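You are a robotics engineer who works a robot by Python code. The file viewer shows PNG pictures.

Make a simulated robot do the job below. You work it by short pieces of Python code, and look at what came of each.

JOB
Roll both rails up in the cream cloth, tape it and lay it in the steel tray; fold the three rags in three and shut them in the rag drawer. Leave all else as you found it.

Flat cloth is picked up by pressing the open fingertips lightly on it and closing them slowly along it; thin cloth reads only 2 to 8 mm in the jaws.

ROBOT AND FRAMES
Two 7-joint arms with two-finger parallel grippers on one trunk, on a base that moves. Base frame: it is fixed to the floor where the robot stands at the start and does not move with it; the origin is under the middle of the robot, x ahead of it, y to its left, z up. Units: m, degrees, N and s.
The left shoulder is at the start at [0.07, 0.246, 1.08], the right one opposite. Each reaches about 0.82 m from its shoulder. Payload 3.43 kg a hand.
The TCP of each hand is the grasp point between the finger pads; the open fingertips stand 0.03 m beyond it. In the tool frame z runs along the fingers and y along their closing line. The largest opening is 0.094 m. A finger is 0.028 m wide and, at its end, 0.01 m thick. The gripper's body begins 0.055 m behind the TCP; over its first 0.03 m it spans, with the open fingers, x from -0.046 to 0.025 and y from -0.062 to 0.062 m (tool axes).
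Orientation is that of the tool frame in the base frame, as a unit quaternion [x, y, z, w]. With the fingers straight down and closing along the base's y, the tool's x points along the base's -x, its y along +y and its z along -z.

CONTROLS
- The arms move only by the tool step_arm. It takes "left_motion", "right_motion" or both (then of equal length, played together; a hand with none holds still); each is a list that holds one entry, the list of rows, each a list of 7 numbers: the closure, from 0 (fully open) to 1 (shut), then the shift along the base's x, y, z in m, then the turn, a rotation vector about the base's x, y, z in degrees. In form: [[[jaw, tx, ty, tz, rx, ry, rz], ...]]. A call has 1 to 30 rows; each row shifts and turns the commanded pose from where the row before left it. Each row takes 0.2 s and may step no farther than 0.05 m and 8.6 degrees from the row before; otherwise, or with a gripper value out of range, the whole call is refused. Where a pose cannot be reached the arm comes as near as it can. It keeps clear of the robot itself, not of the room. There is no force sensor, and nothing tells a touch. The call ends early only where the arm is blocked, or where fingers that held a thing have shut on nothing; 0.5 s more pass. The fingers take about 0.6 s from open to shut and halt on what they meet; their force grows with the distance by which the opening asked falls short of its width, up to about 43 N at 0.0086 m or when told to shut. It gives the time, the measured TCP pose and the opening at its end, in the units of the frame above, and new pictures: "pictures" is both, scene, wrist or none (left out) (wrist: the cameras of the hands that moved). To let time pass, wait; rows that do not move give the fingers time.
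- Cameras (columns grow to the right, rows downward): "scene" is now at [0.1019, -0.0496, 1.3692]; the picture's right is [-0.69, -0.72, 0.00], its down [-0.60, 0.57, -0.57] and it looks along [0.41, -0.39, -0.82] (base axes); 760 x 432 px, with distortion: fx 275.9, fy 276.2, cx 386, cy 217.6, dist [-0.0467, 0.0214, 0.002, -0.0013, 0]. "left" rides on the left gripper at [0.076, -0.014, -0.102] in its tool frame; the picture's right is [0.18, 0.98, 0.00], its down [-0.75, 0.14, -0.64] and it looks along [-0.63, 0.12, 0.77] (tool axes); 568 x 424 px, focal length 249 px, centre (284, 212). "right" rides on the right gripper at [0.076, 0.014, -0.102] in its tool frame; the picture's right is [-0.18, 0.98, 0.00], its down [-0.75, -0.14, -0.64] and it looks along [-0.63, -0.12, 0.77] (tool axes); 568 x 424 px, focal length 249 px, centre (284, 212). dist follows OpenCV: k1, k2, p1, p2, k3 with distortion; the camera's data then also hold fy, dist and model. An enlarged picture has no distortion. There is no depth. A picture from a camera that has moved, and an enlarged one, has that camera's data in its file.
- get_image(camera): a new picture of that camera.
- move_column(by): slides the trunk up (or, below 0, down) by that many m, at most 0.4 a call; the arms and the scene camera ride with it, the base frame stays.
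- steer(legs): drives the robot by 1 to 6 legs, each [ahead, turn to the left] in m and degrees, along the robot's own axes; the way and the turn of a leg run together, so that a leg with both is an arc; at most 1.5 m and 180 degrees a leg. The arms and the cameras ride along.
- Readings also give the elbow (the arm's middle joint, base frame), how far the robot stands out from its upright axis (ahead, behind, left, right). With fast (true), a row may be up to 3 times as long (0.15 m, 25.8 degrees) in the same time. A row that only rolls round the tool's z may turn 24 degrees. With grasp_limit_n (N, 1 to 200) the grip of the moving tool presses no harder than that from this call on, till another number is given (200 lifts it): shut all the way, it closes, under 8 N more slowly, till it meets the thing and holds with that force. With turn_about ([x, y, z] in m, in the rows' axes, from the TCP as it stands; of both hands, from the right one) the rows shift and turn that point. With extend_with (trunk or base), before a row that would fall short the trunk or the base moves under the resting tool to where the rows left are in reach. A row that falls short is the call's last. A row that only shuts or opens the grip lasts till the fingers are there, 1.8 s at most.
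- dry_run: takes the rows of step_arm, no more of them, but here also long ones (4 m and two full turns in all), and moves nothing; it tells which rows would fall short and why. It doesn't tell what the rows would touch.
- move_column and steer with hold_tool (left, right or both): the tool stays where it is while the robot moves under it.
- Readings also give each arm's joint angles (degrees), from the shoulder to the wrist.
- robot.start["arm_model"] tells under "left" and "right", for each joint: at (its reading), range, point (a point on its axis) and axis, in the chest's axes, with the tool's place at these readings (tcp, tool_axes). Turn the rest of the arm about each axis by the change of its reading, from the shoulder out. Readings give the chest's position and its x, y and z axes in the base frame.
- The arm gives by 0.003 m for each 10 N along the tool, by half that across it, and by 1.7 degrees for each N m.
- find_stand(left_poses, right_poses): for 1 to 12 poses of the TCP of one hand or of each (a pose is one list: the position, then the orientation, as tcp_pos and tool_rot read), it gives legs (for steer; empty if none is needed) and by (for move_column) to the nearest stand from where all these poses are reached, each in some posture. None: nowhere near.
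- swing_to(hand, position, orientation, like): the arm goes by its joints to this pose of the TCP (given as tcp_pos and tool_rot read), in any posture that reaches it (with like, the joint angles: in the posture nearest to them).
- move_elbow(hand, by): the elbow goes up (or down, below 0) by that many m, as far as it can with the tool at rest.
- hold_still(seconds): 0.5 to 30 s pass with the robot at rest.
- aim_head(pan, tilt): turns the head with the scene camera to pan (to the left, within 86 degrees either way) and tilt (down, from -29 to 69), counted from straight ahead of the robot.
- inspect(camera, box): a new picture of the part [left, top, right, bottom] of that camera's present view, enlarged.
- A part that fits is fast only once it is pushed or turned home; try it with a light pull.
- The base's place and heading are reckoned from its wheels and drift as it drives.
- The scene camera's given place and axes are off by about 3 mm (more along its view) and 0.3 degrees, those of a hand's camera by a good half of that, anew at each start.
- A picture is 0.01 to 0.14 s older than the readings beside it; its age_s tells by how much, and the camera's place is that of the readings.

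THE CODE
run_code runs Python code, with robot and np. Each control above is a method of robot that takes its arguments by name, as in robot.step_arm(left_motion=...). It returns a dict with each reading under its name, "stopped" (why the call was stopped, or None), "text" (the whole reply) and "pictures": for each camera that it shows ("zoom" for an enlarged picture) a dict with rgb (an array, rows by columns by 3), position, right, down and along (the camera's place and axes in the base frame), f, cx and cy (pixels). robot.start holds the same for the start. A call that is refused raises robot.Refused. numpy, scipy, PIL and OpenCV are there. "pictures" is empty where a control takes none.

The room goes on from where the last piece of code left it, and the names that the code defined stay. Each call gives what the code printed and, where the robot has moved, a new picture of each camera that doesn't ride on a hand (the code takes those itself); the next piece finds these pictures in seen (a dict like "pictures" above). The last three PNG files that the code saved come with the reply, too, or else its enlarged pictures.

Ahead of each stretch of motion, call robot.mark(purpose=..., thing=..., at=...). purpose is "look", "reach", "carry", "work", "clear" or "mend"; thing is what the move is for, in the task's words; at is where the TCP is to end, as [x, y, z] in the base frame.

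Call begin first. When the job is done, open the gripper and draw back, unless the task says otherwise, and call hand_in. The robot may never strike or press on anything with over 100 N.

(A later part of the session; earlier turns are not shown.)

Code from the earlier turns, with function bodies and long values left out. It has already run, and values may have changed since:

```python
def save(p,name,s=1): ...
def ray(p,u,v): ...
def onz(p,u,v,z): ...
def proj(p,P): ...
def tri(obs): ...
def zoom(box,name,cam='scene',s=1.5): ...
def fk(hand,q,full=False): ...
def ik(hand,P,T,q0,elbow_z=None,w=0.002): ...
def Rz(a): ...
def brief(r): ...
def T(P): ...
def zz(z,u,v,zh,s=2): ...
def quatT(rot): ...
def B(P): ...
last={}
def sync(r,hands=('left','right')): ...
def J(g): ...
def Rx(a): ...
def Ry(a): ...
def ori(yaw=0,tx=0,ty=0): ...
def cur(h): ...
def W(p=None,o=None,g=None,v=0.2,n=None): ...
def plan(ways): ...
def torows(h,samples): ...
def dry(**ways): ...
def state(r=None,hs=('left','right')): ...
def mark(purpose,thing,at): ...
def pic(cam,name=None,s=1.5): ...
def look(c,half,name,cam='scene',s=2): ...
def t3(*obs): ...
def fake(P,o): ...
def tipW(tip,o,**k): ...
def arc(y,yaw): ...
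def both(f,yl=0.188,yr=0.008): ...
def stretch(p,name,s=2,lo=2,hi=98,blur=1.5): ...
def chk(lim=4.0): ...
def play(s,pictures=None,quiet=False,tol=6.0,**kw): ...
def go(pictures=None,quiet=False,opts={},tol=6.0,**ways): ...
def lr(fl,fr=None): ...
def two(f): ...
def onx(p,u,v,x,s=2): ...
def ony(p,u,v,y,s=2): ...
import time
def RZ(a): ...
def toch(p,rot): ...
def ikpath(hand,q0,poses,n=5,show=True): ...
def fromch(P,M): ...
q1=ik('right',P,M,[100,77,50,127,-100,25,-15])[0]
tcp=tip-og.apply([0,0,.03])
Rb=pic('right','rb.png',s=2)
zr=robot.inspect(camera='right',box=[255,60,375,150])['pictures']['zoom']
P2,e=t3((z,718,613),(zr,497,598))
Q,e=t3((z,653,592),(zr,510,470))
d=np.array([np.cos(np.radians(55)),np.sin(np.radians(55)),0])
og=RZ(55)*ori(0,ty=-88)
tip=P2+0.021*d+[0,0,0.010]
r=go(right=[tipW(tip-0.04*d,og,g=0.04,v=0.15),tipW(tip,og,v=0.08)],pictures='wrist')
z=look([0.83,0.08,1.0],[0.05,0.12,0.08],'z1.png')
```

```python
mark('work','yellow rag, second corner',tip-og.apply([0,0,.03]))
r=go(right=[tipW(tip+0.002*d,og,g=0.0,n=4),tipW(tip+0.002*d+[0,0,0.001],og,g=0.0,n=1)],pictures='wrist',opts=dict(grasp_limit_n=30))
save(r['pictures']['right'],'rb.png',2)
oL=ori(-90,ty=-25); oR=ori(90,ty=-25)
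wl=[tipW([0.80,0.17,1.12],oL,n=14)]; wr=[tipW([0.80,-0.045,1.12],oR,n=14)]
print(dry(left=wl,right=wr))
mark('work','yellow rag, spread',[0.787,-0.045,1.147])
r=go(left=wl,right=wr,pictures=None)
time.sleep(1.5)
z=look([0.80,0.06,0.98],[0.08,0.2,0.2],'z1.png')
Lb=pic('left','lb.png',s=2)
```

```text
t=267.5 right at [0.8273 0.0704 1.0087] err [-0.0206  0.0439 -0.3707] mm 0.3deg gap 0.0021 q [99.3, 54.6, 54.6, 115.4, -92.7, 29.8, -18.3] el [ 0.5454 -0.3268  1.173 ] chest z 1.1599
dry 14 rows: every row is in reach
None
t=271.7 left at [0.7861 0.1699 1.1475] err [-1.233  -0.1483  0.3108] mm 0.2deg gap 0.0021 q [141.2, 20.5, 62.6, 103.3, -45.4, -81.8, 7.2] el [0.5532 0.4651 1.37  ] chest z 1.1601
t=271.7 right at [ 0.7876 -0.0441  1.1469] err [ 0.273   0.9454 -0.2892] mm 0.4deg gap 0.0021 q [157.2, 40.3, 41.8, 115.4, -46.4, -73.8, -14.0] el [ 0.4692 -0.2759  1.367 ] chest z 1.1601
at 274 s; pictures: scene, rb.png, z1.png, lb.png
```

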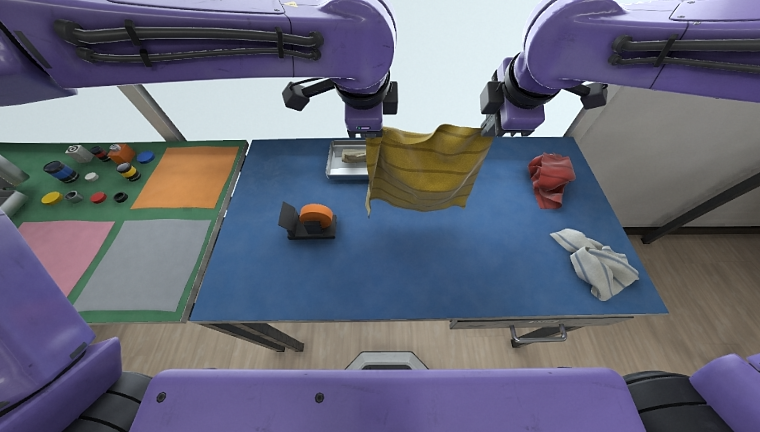

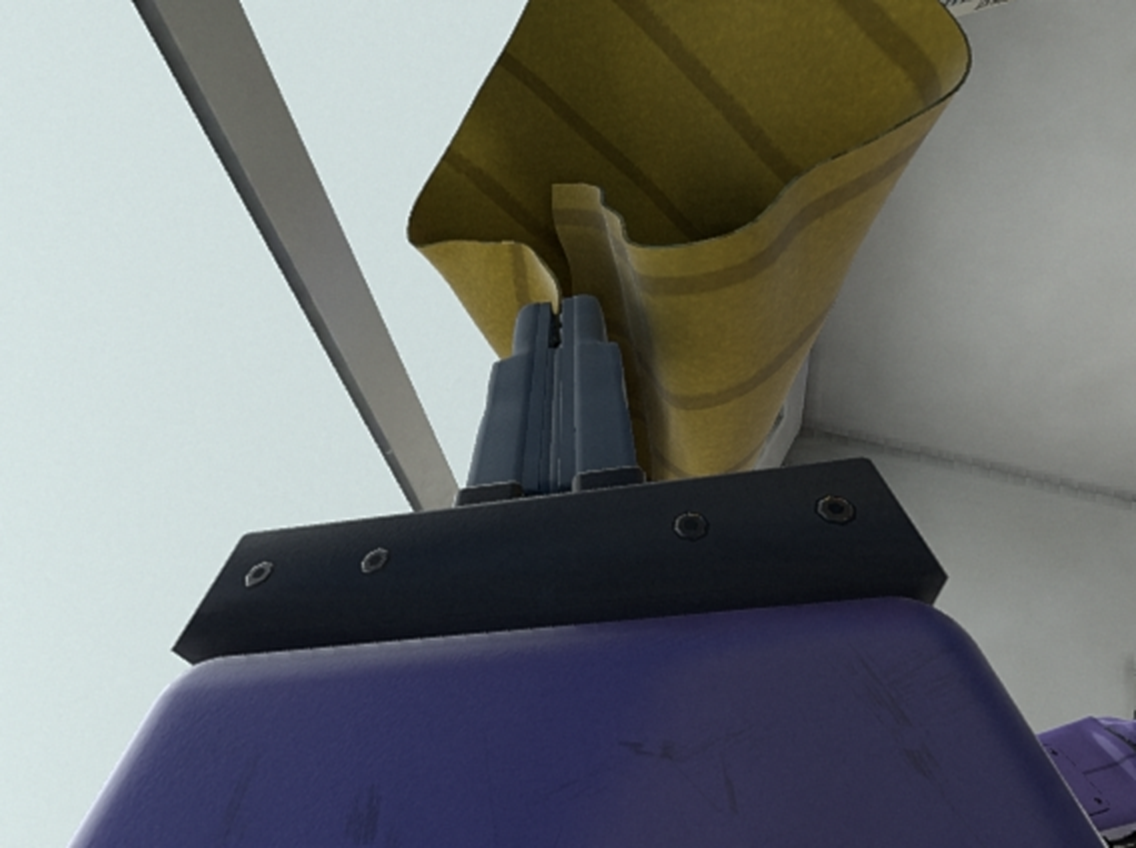

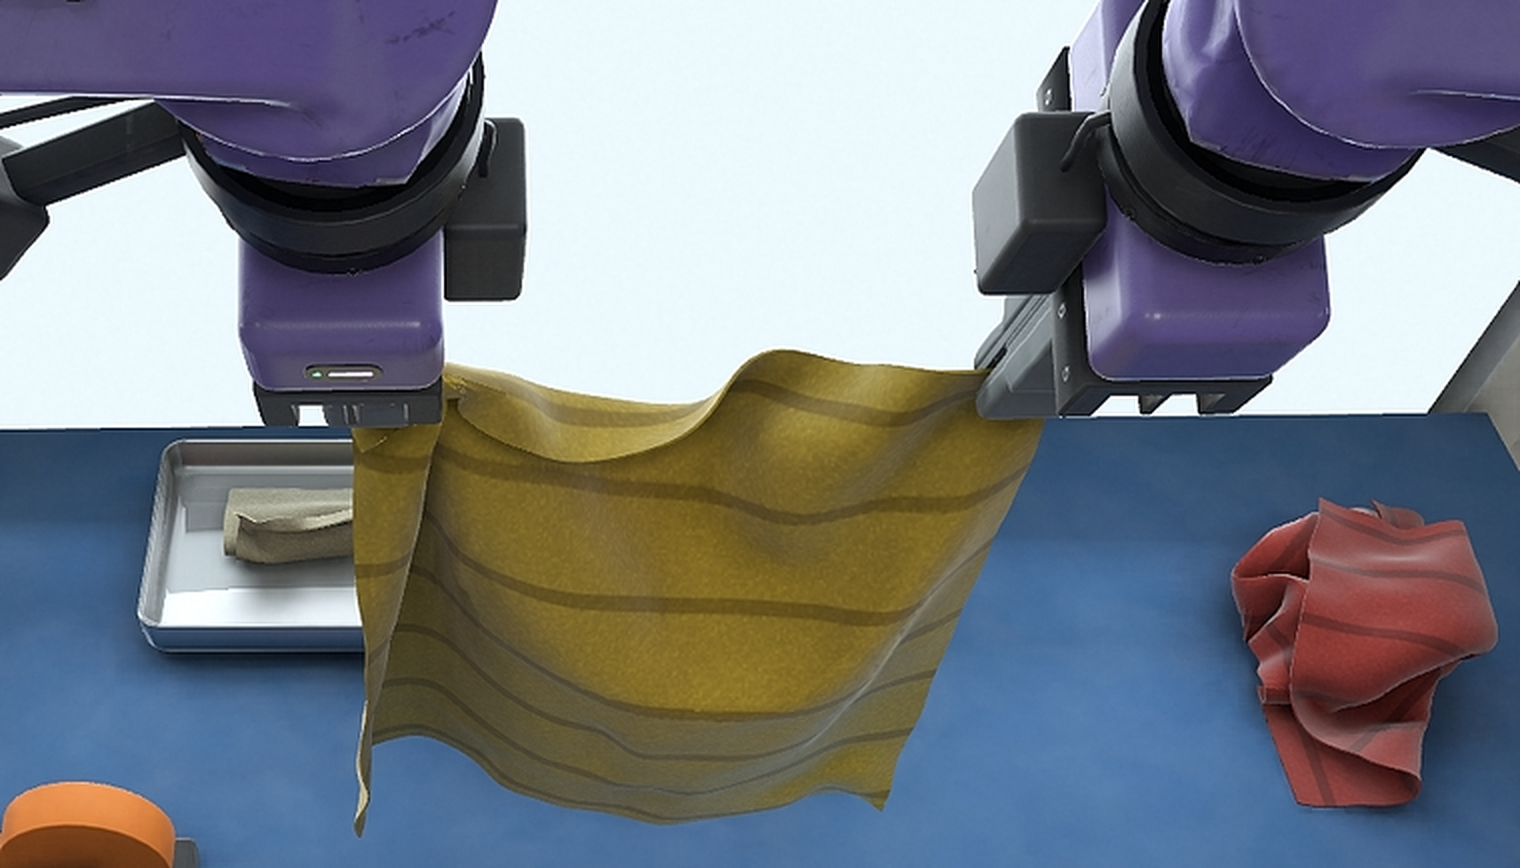

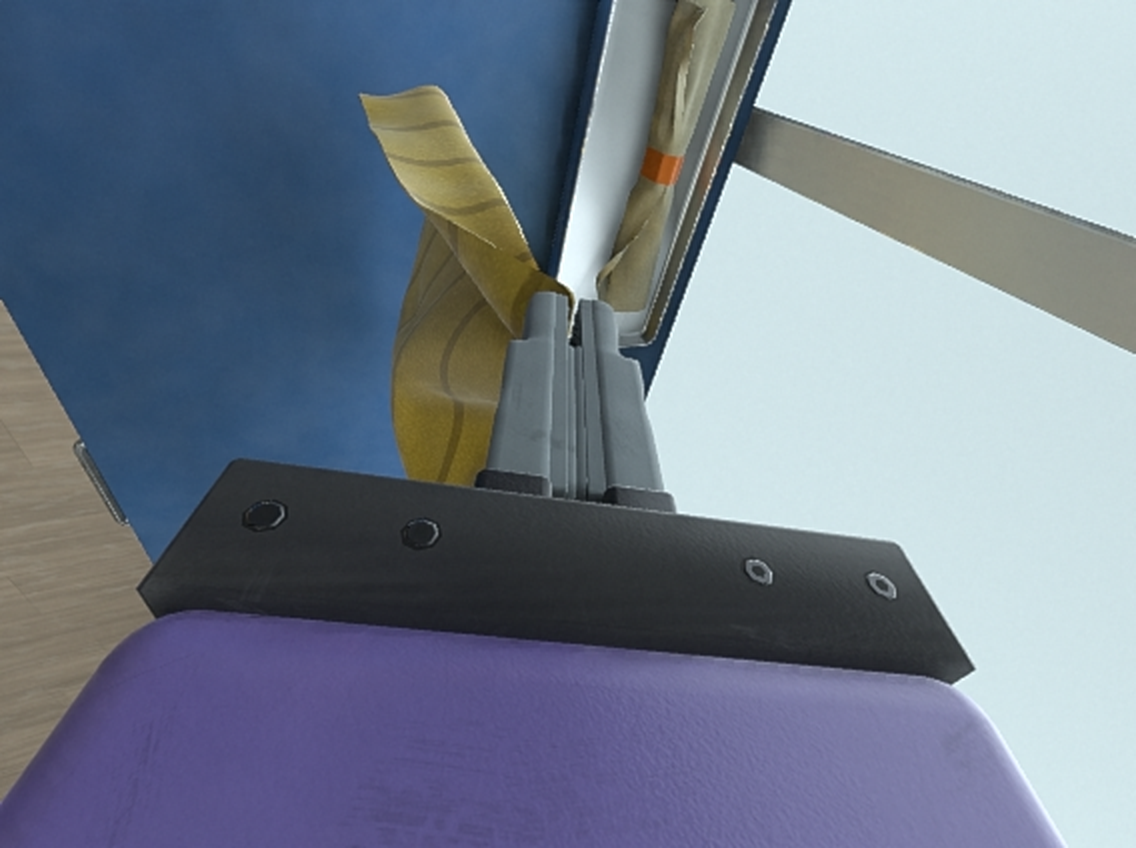

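```python
Rb=pic('right','rb.png',s=2)
print('P3',t3((z,358,835),(Lb,360,95)))
print('kink',t3((z,372,745),(Lb,440,87)))
z2=look([0.80,0.14,1.09],[0.03,0.07,0.05],'z2.png')
```

```text
P3 (array([0.7734, 0.1873, 0.8863]), [0.0018, 0.0018])
kink (array([0.8228, 0.1891, 0.8815]), [0.0095, 0.0095])
at 274 s; pictures: rb.png, z2.png
```

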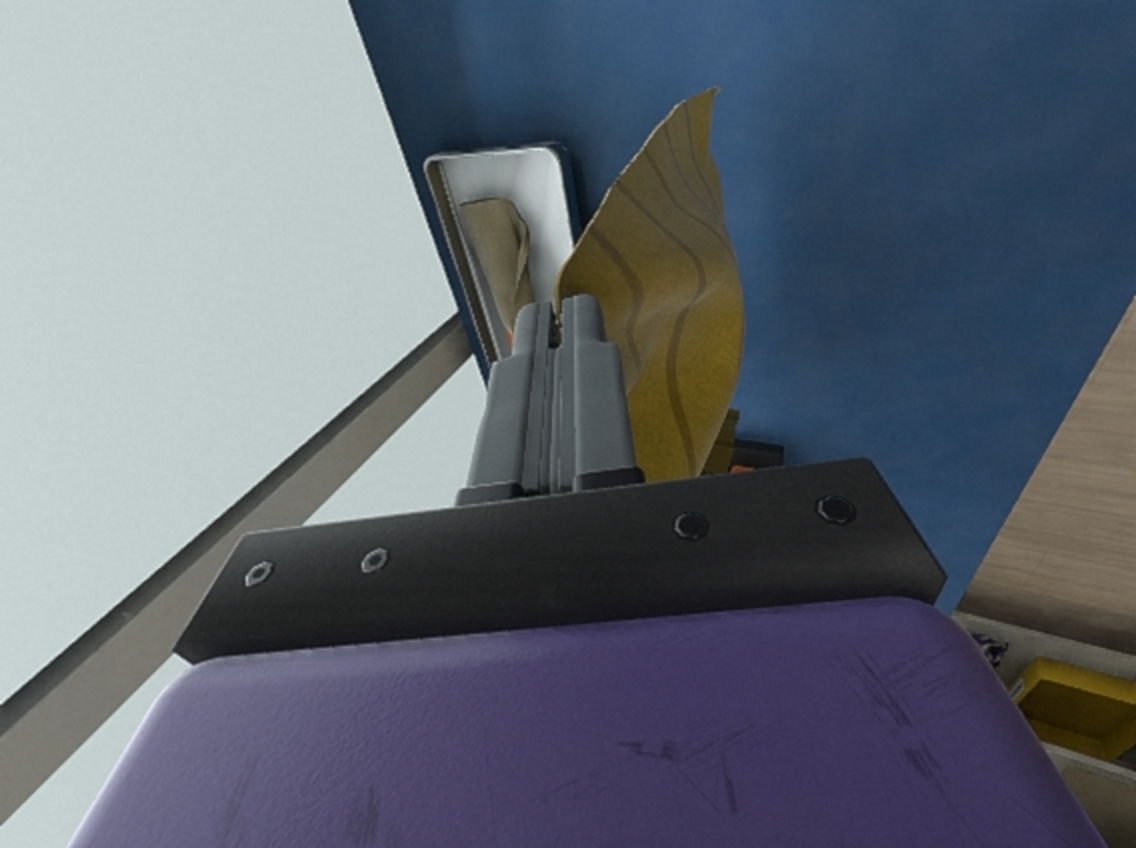

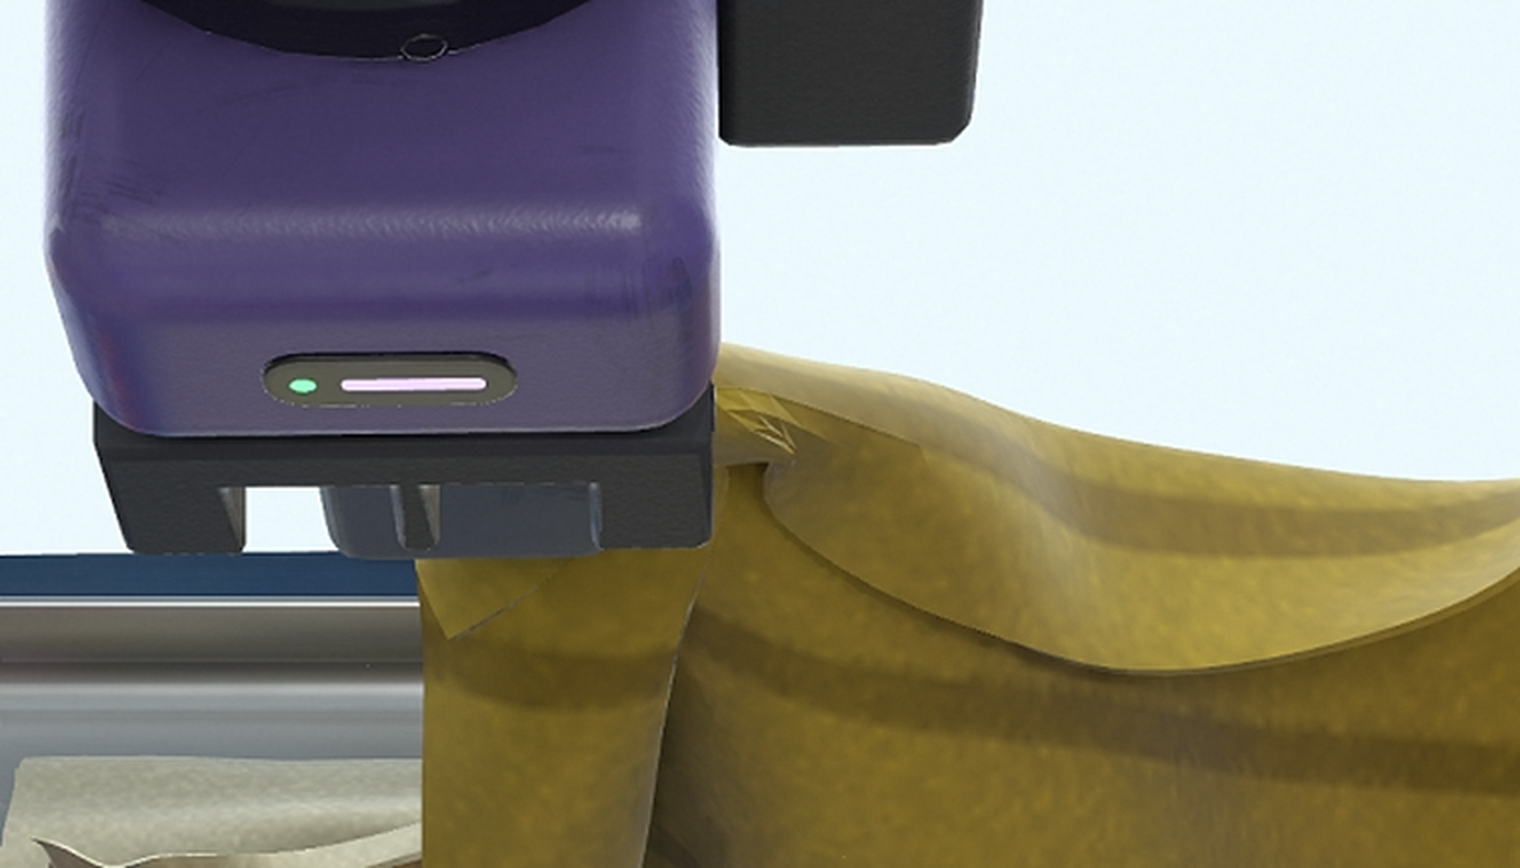

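```python
P4,e=t3((z,886,811),(Rb,718,88));print('P4',P4,e,np.linalg.norm(P4-[0.80,-0.045,1.12]))
oL=ori(-115,ty=-5); oR=ori(90,ty=-15)
wl=[tipW([0.80,0.055,1.075],oL,n=7)]; wr=[tipW([0.80,-0.177,1.075],oR,n=7)]
print(dry(left=wl,right=wr))
mark('carry','yellow rag',[0.792,-0.177,1.104])
r=go(left=wl,right=wr,pictures=None)
time.sleep(1.5)
z=look([0.80,-0.06,0.94],[0.08,0.2,0.17],'z1.png')
Lb=pic('left','lb.png',s=2);Rb=pic('right','rb.png',s=2)
```

```text
P4 [ 0.814  -0.0665  0.8469] [0.0039, 0.0039] 0.27432926822877907
dry 7 rows: every row is in reach
None
t=276.1 left at [0.7962 0.0552 1.1053] err [-1.2315  0.1841  0.4142] mm 0.3deg gap 0.0021 q [122.6, -2.2, 70.4, 69.3, -26.3, -98.9, -19.5] el [0.6139 0.3487 1.307 ] chest z 1.1599
t=276.1 right at [ 0.7926 -0.1754  1.1035] err [ 0.3876  1.5753 -0.4778] mm 0.4deg gap 0.0019 q [156.9, 56.6, 31.5, 109.8, -44.3, -84.3, -30.4] el [ 0.449  -0.3364  1.309 ] chest z 1.1599
at 279 s; pictures: scene, z1.png, lb.png, rb.png
```

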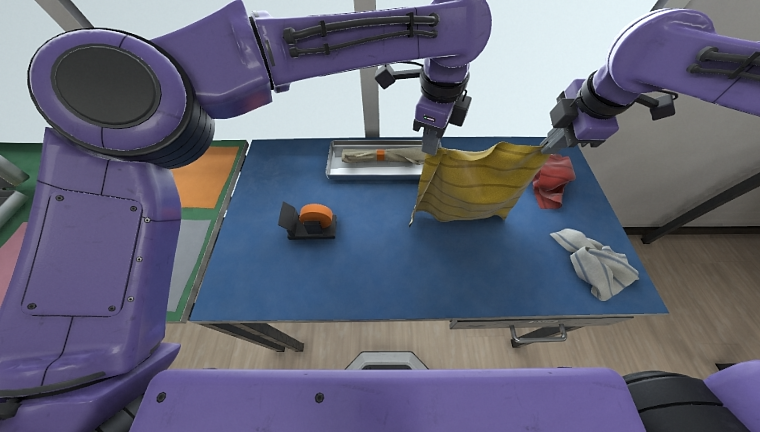

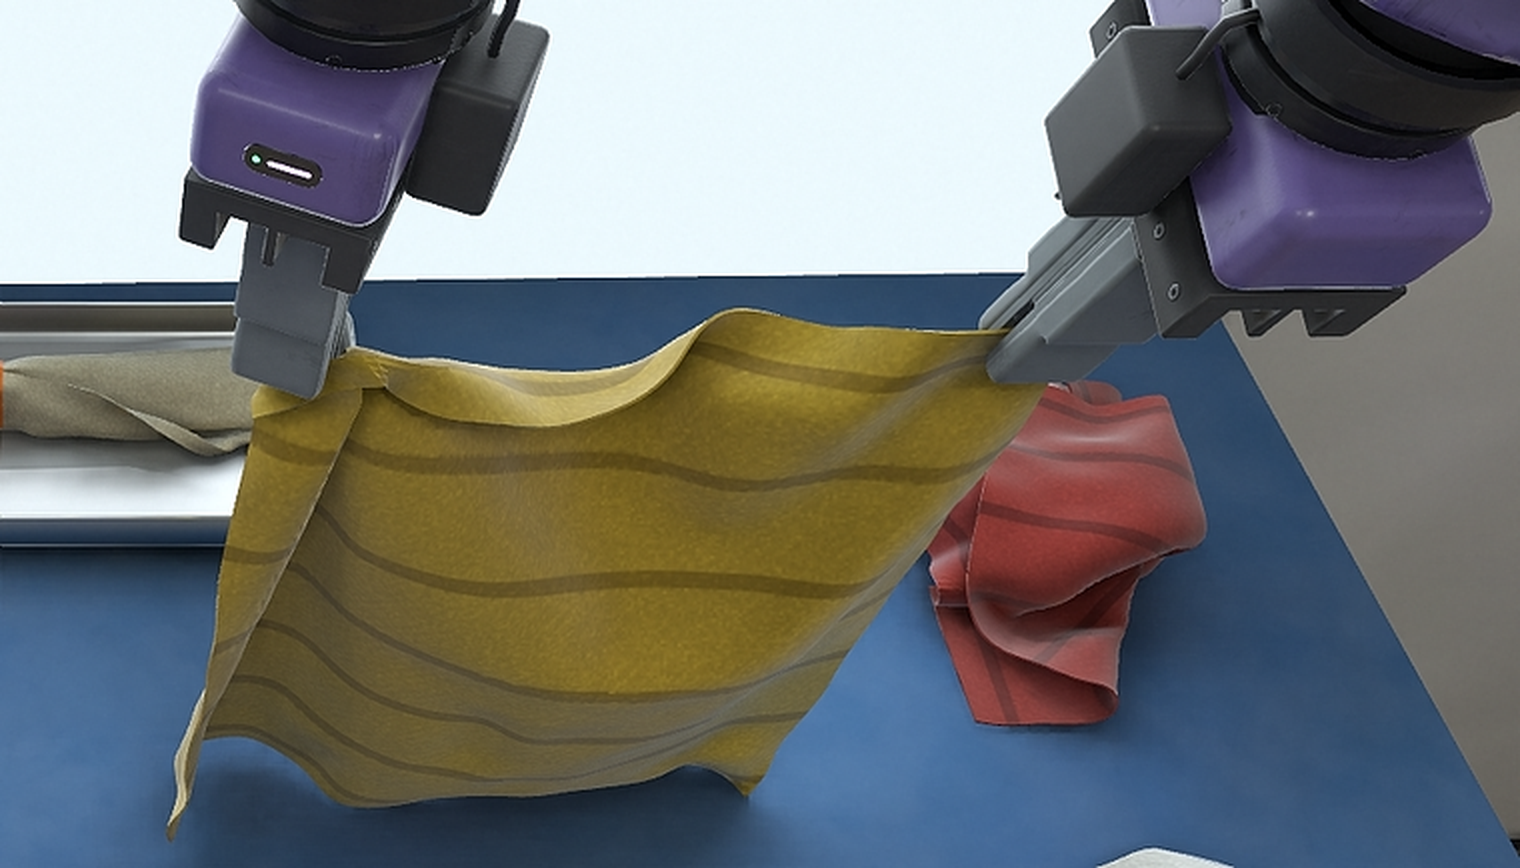

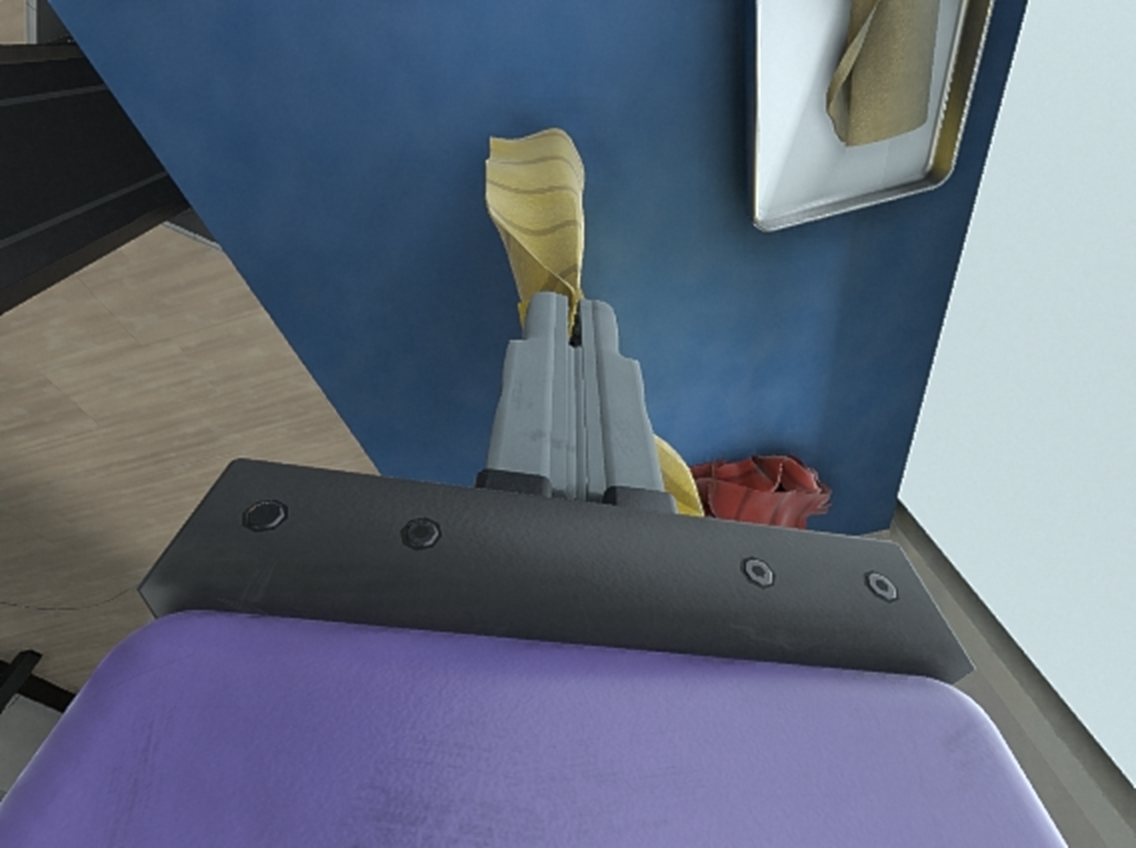

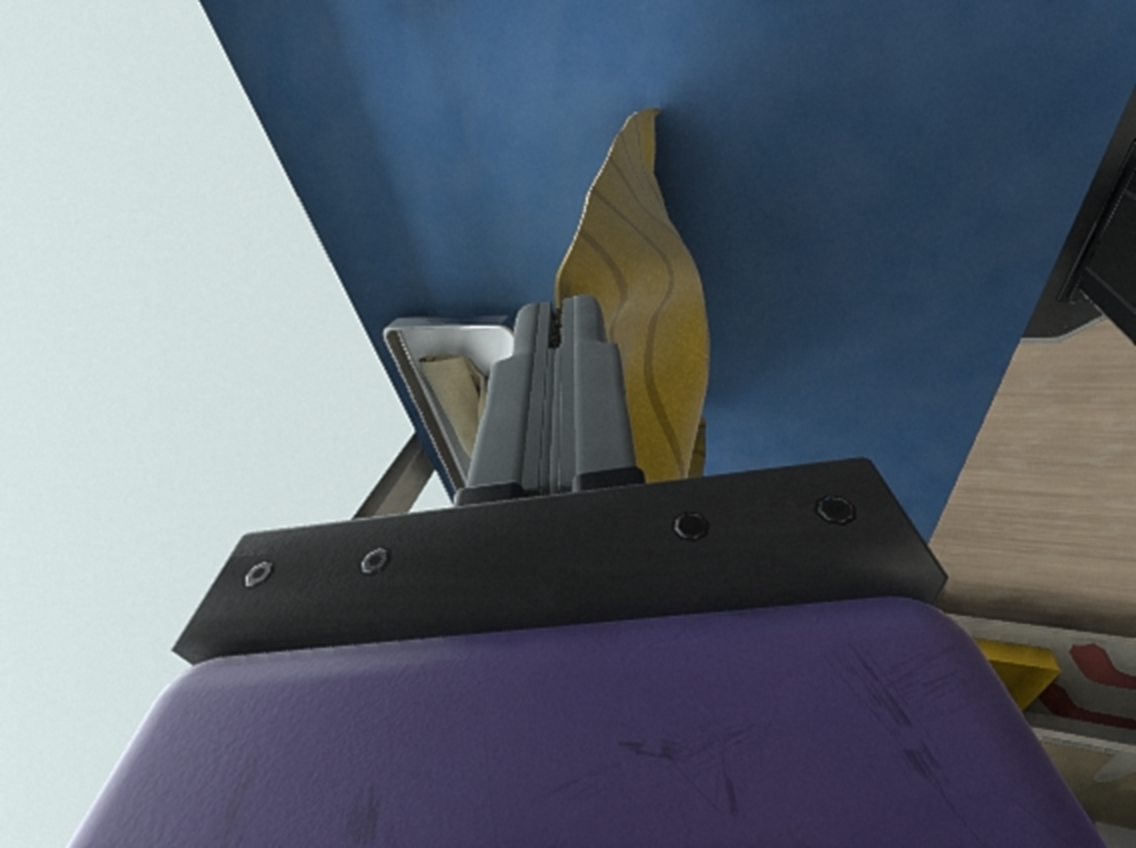

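```python
oL=ori(-115,ty=0); oR=ori(90,ty=-15)
wl=[tipW([0.795,0.05,1.030],oL,n=3),tipW([0.755,0.0,1.0],oL,n=4),tipW([0.70,-0.01,0.955],ori(-105,ty=5),n=4)]
wr=[tipW([0.79,-0.178,1.06],oR,n=3),tipW([0.74,-0.226,1.03],oR,n=4),tipW([0.675,-0.236,0.98],ori(90,ty=-10),n=4)]
print(dry(left=wl,right=wr))
mark('work','yellow rag, lay it out',[0.67,-0.236,1.01])
r=go(left=wl,right=wr,pictures=None)
time.sleep(0.5)
z=look([0.76,-0.11,0.87],[0.12,0.2,0.1],'z1.png')
Lb=pic('left','lb.png',s=2);Rb=pic('right','rb.png',s=2)
```

```text
dry 11 rows: every row is in reach
None
t=281.6 left at [ 0.701  -0.0098  0.9855] err [-1.626   0.222   0.6142] mm 0.4deg gap 0.0021 q [115.5, -12.3, 66.2, 75.0, -26.6, -85.4, -4.8] el [0.6205 0.2995 1.268 ] chest z 1.1596
t=281.6 right at [ 0.6696 -0.2342  1.009 ] err [-0.1715  1.8463 -0.5442] mm 0.4deg gap 0.0019 q [149.7, 103.8, 41.8, 132.8, -56.6, -119.9, -16.6] el [ 0.3509 -0.3884  1.106 ] chest z 1.1596
at 282 s; pictures: scene, z1.png, lb.png, rb.png
```

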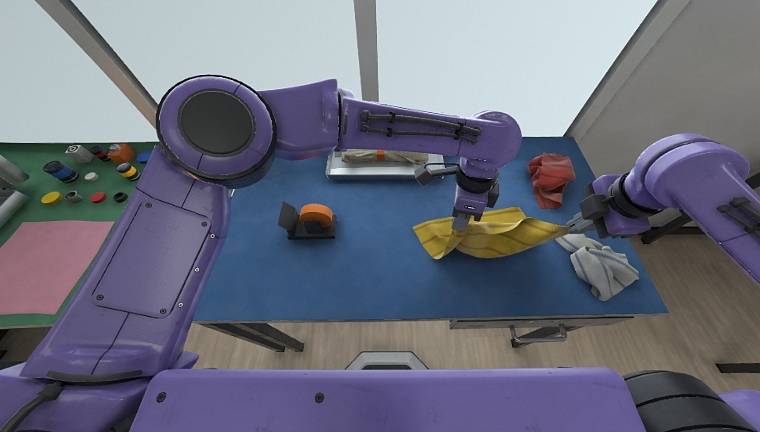

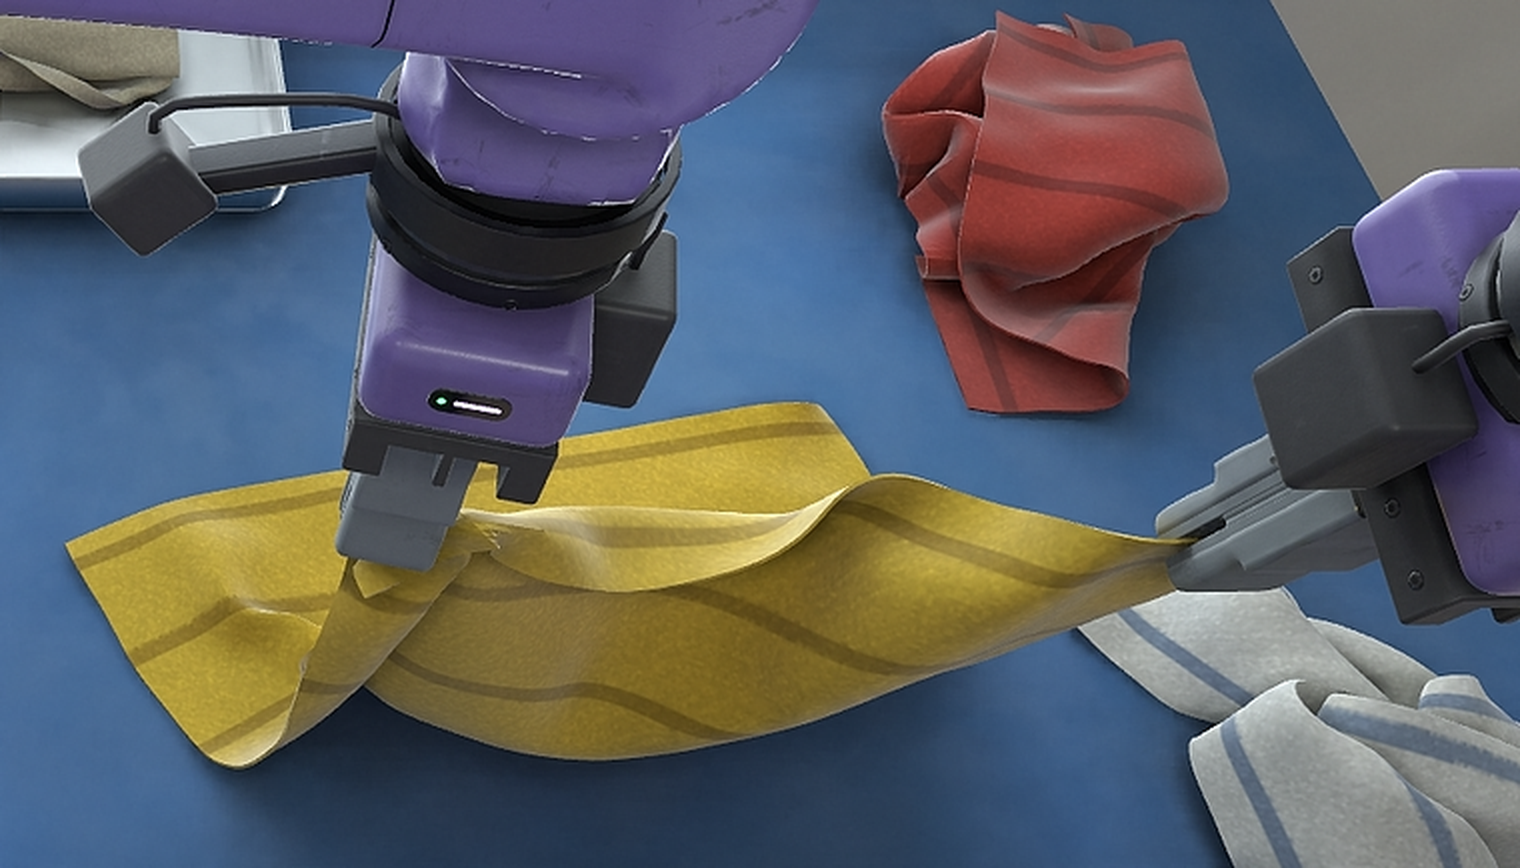

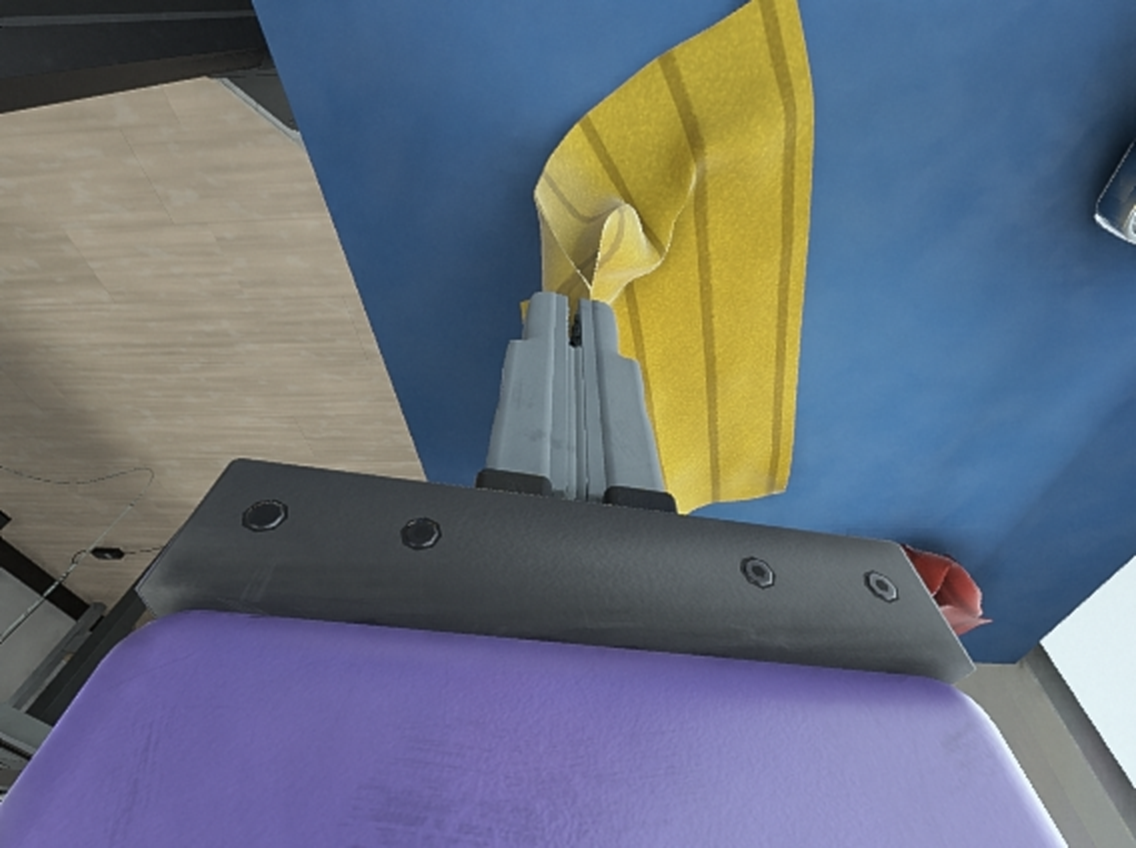

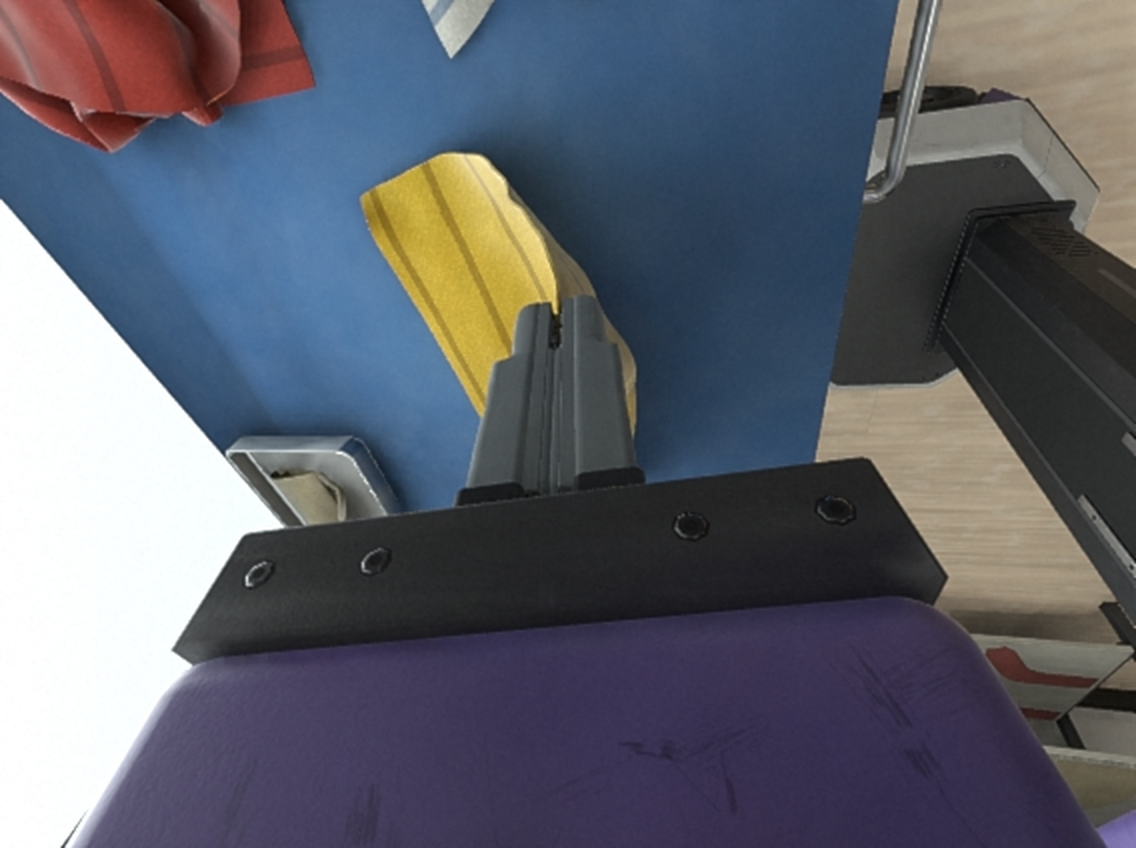

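```python
P3=zz(z,66,545,0.803); P4=zz(z,820,404,0.803); print(P3,P4,np.linalg.norm(P3-P4), zz(Rb,361,195,0.803))
print('left edge',zz(z,135,660,0.803),zz(z,205,750,0.806), zz(Lb,668,52,0.803), zz(Lb,582,122,0.806))
print('right edge',zz(Rb,425,163,0.803),zz(Rb,375,190,0.803))
print('far edge',[zz(Lb,u,v,0.803) for u,v in ((812,90),(803,270),(787,490))])
print('stripe2',[zz(Lb,u,v,0.803) for u,v in ((700,200),(710,350),(716,500))])
```

```text
[0.7825 0.0676 0.803 ] [ 0.8444 -0.2418  0.803 ] 0.31548144219155766 [ 0.8434 -0.2444  0.803 ]
left edge [0.7327 0.045  0.803 ] [0.6948 0.0231 0.806 ] [0.7349 0.0493 0.803 ] [0.6946 0.0246 0.806 ]
right edge [ 0.7931 -0.2558  0.803 ] [ 0.8323 -0.2459  0.803 ]
far edge [array([0.8015, 0.0306, 0.803 ]), array([ 0.8168, -0.0567,  0.803 ]), array([ 0.8456, -0.2427,  0.803 ])]
stripe2 [array([ 0.7553, -0.0156,  0.803 ]), array([ 0.7706, -0.1092,  0.803 ]), array([ 0.7914, -0.2562,  0.803 ])]
at 282 s; pictures: none, as the robot has not moved
```

```python
ogl=RZ(-50)*ori(0,ty=-85)
wl=[tipW([0.70,-0.005,0.96],ori(-105,ty=5),g=0.04,n=3),tipW([0.68,0.10,1.02],ori(-80,ty=-25),n=6),tipW([0.72,0.17,0.99],ogl,n=9)]
wr=[tipW([0.68,-0.23,0.985],ori(90,ty=-10),n=3),tipW([0.77,-0.14,1.16],ori(100,ty=-20),n=6),tipW([0.84,0.0,1.26],ori(120,ty=-25),n=9)]
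print(dry(left=wl,right=wr))
q=ikpath('left',last['left_joint angles'],[([0.70,-0.01,0.955],ori(-105,ty=5)),([0.68,0.10,1.02],ori(-80,ty=-25)),([0.72,0.17,0.99],ogl)],n=4)
```

```text
dry 19 rows: left hand would fall short: row 15, 16, 17, 18, 19 (row 15: joint 4 at its end (1 is at the shoulder); short by 0.008 m and 6.0 degrees; another posture of the arm reaches the last pose; with extend_with the robot looks for a place from which the rows are in reach)
None
[0.695 0.018 0.971] [124.  -7.  65.  89. -33. -77.   4.] 0.0 [0.31 0.19 0.15]
[0.69  0.045 0.988] [132.  -2.  63. 101. -39. -70.  14.] 0.0 [0.29 0.21 0.18]
[0.685 0.073 1.004] [141.   0.  62. 111. -45. -64.  25.] 0.0 [0.26 0.22 0.22]
[0.68 0.1  1.02] [151.   2.  60. 119. -49. -61.  36.] 0.0 [0.22 0.23 0.25]
[0.69  0.118 1.012] [147.  17.  55. 134. -84. -45.  57.] 0.0 [0.24 0.31 0.23]
[0.7   0.135 1.005] [  80.   49.   96.  143. -115.  -75.   57.] 2.7 [ 0.28  0.44 -0.03]
[0.71  0.152 0.997] [  20.   49.  138.  143. -134.  -55.   28.] 14.6 [ 0.16  0.45 -0.19]
[0.72 0.17 0.99] [  -1.   53.  146.  141. -163.  -20.   34.] 0.3 [ 0.09  0.47 -0.19]
at 282 s; pictures: scene
```

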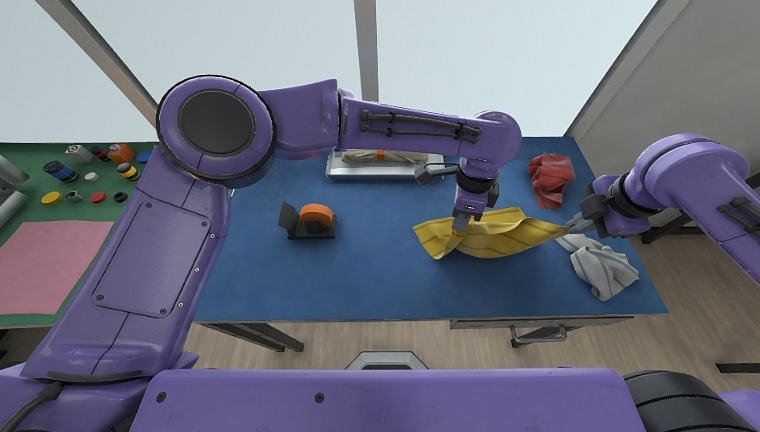

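```python
ol=RZ(-65)*ori(0,ty=-45)
wl=[tipW([0.70,-0.005,0.96],ori(-105,ty=5),g=0.04,n=3),tipW([0.71,0.08,1.0],ori(-90,ty=-10),n=6),tipW([0.75,0.15,0.99],ol,n=8)]
wr=[tipW([0.68,-0.23,0.985],ori(90,ty=-10),n=3),tipW([0.77,-0.16,1.16],ori(100,ty=-20),n=6),tipW([0.85,-0.04,1.25],ori(120,ty=-25),n=8)]
q=ikpath('left',last['left_joint angles'],[([0.70,-0.01,0.955],ori(-105,ty=5)),([0.71,0.08,1.0],ori(-90,ty=-10)),([0.75,0.15,0.99],ol),([0.82,0.04,0.95],RZ(-60)*ori(0,ty=-88))],n=3)
print(dry(left=wl,right=wr))
mark('mend','yellow rag, regrip at the true corner',[0.837,-0.04,1.277])
r=go(left=wl,right=wr,pictures=None)
time.sleep(2)
z=look([0.84,-0.02,1.02],[0.08,0.16,0.24],'z1.png')
Lb=pic('left','lb.png',s=2);Rb=pic('right','rb.png',s=2)
```

```text
[0.703 0.02  0.97 ] [122.  -7.  65.  85. -31. -80.   1.] 0.0 [0.32 0.19 0.14]
[0.707 0.05  0.985] [128.  -2.  63.  94. -34. -76.   7.] 0.0 [0.31 0.21 0.17]
[0.71 0.08 1.  ] [134.   3.  61. 102. -38. -72.  13.] 0.0 [0.29 0.23 0.19]
[0.723 0.103 0.997] [133.  17.  58. 113. -50. -55.  15.] 0.0 [0.29 0.31 0.18]
[0.737 0.127 0.993] [132.  30.  53. 121. -64. -38.  17.] 0.0 [0.28 0.37 0.16]
[0.75 0.15 0.99] [129.  43.  48. 127. -82. -23.  22.] 0.0 [0.26 0.43 0.13]
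[0.773 0.113 0.977] [  97.   49.   70.  124. -123.  -23.   44.] 0.0 [0.28 0.45 0.02]
[0.797 0.077 0.963] [  65.   45.   93.  117. -151.  -19.   50.] 0.0 [ 0.27  0.43 -0.1 ]
[0.82 0.04 0.95] [  38.   32.  114.  105. -163.   -6.   33.] 0.0 [ 0.24  0.38 -0.2 ]
dry 17 rows: every row is in reach
None
t=286.2 left at [0.7401 0.1687 1.0117] err [-0.9069 -0.5635  0.4868] mm 0.3deg gap 0.0399 q [129.6, 42.6, 47.3, 127.5, -82.3, -21.7, 22.8] el [0.5574 0.5678 1.288 ] chest z 1.1588
t=286.2 right at [ 0.8382 -0.039   1.2759] err [ 0.9163  0.9717 -1.2892] mm 0.3deg gap 0.0019 q [143.4, 36.1, 66.4, 86.9, -34.9, -103.0, -43.4] el [ 0.5175 -0.2527  1.352 ] chest z 1.1588
at 289 s; pictures: scene, z1.png, lb.png, rb.png
```

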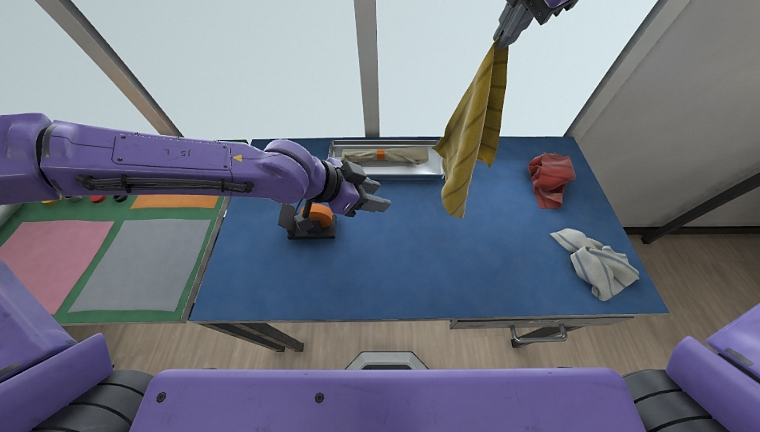

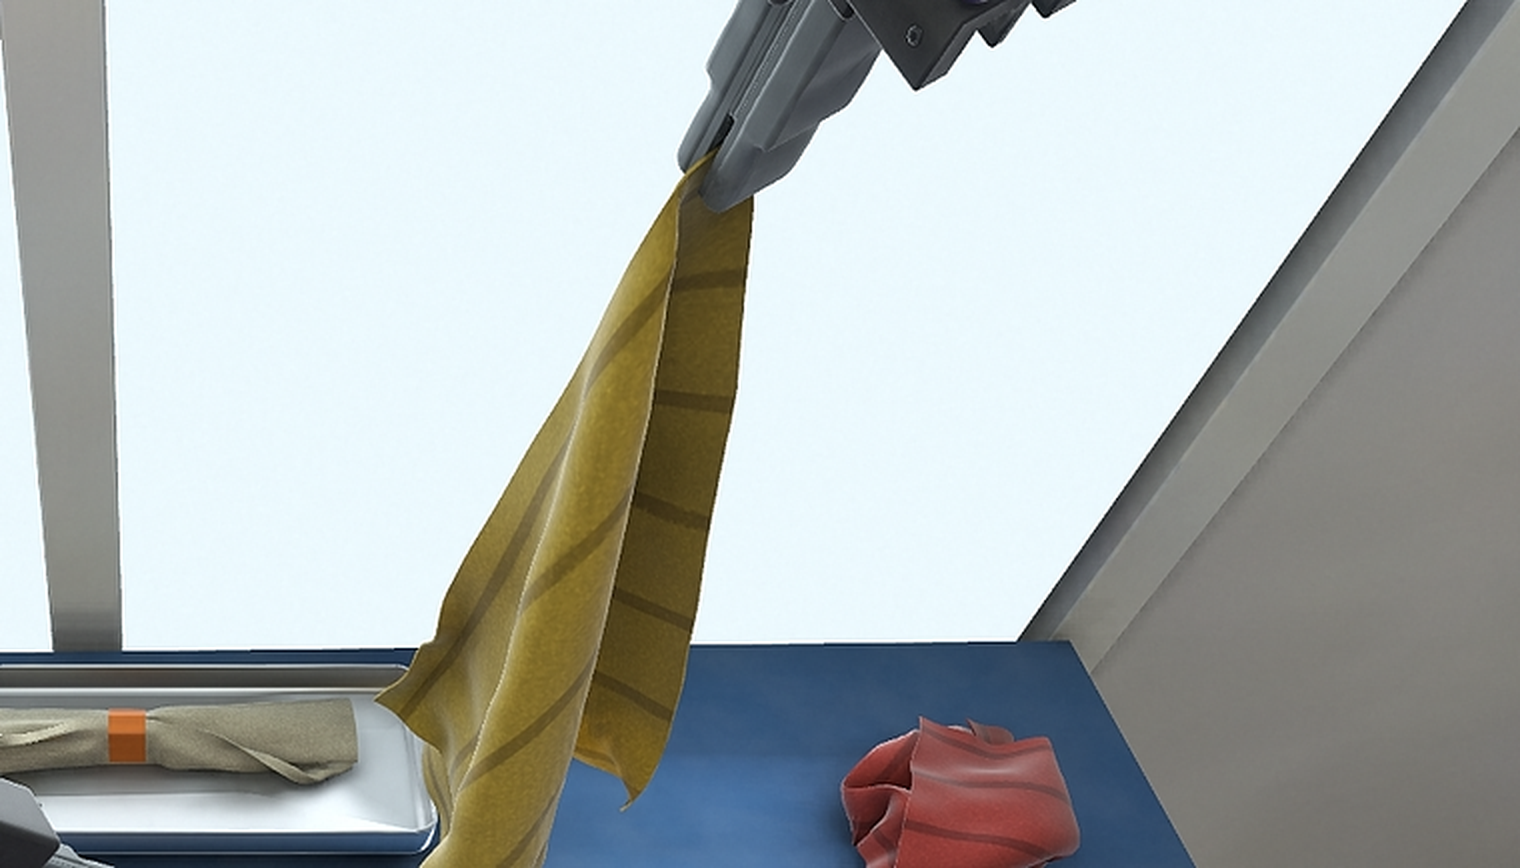

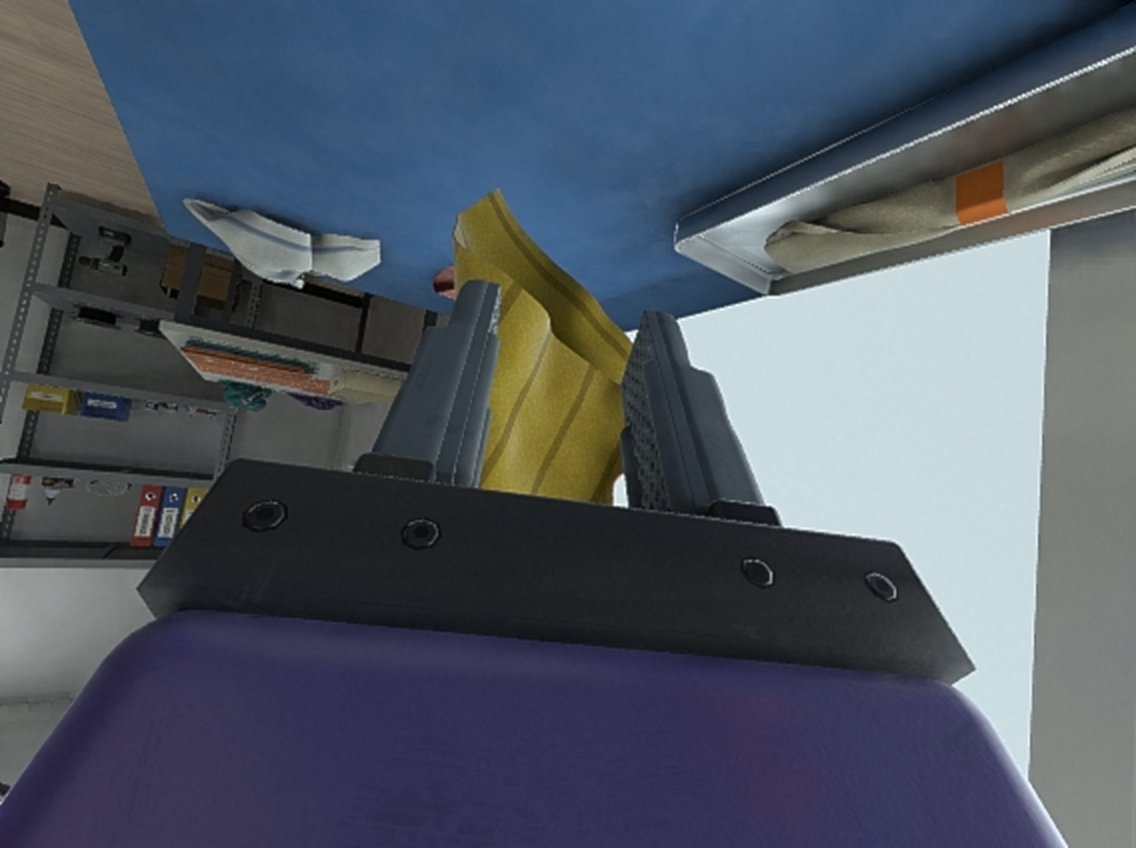

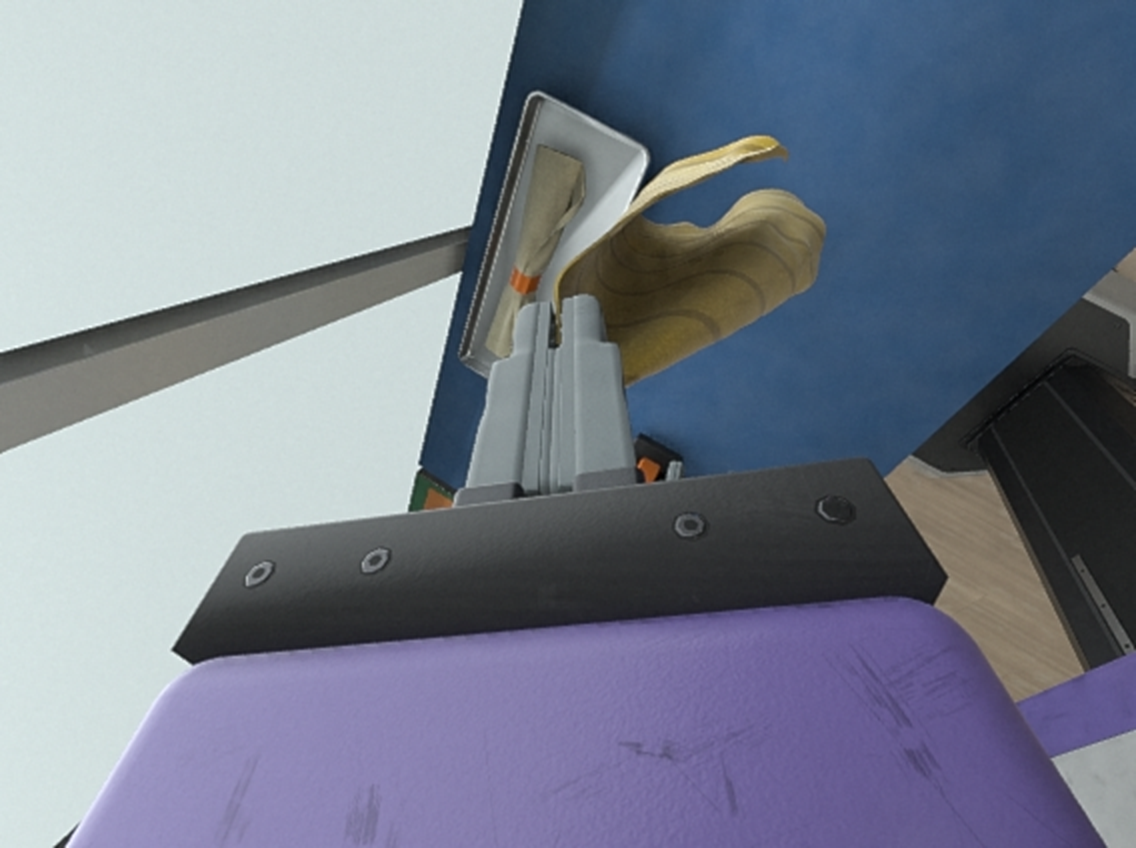

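```python
for zh in (0.93,0.94,0.95,0.96,0.97):
    p=zz(z,374,700,zh); print(p,np.linalg.norm(p-[0.85,-0.04,1.25]), np.array(proj(Lb,B(p)))*2)
z2=look([0.87,0.02,0.94],[0.05,0.08,0.08],'z2.png')
zl=robot.inspect(camera='left',box=[220,85,380,260])['pictures']['zoom']; save(zl,'zl.png',2)
```

```text
[0.9519 0.0154 0.93  ] 0.340371217521888 [[705.3708 354.9765]]
[0.9415 0.0179 0.94  ] 0.3283453340240898 [[696.8645 364.3983]]
[0.931  0.0203 0.95  ] 0.3165441313527642 [[687.9577 374.2636]]
[0.9205 0.0228 0.96  ] 0.30499369152949274 [[678.6215 384.6045]]
[0.9101 0.0253 0.97  ] 0.29372359917467494 [[668.8241 395.4563]]
at 291 s; pictures: z2.png, zl.png
```

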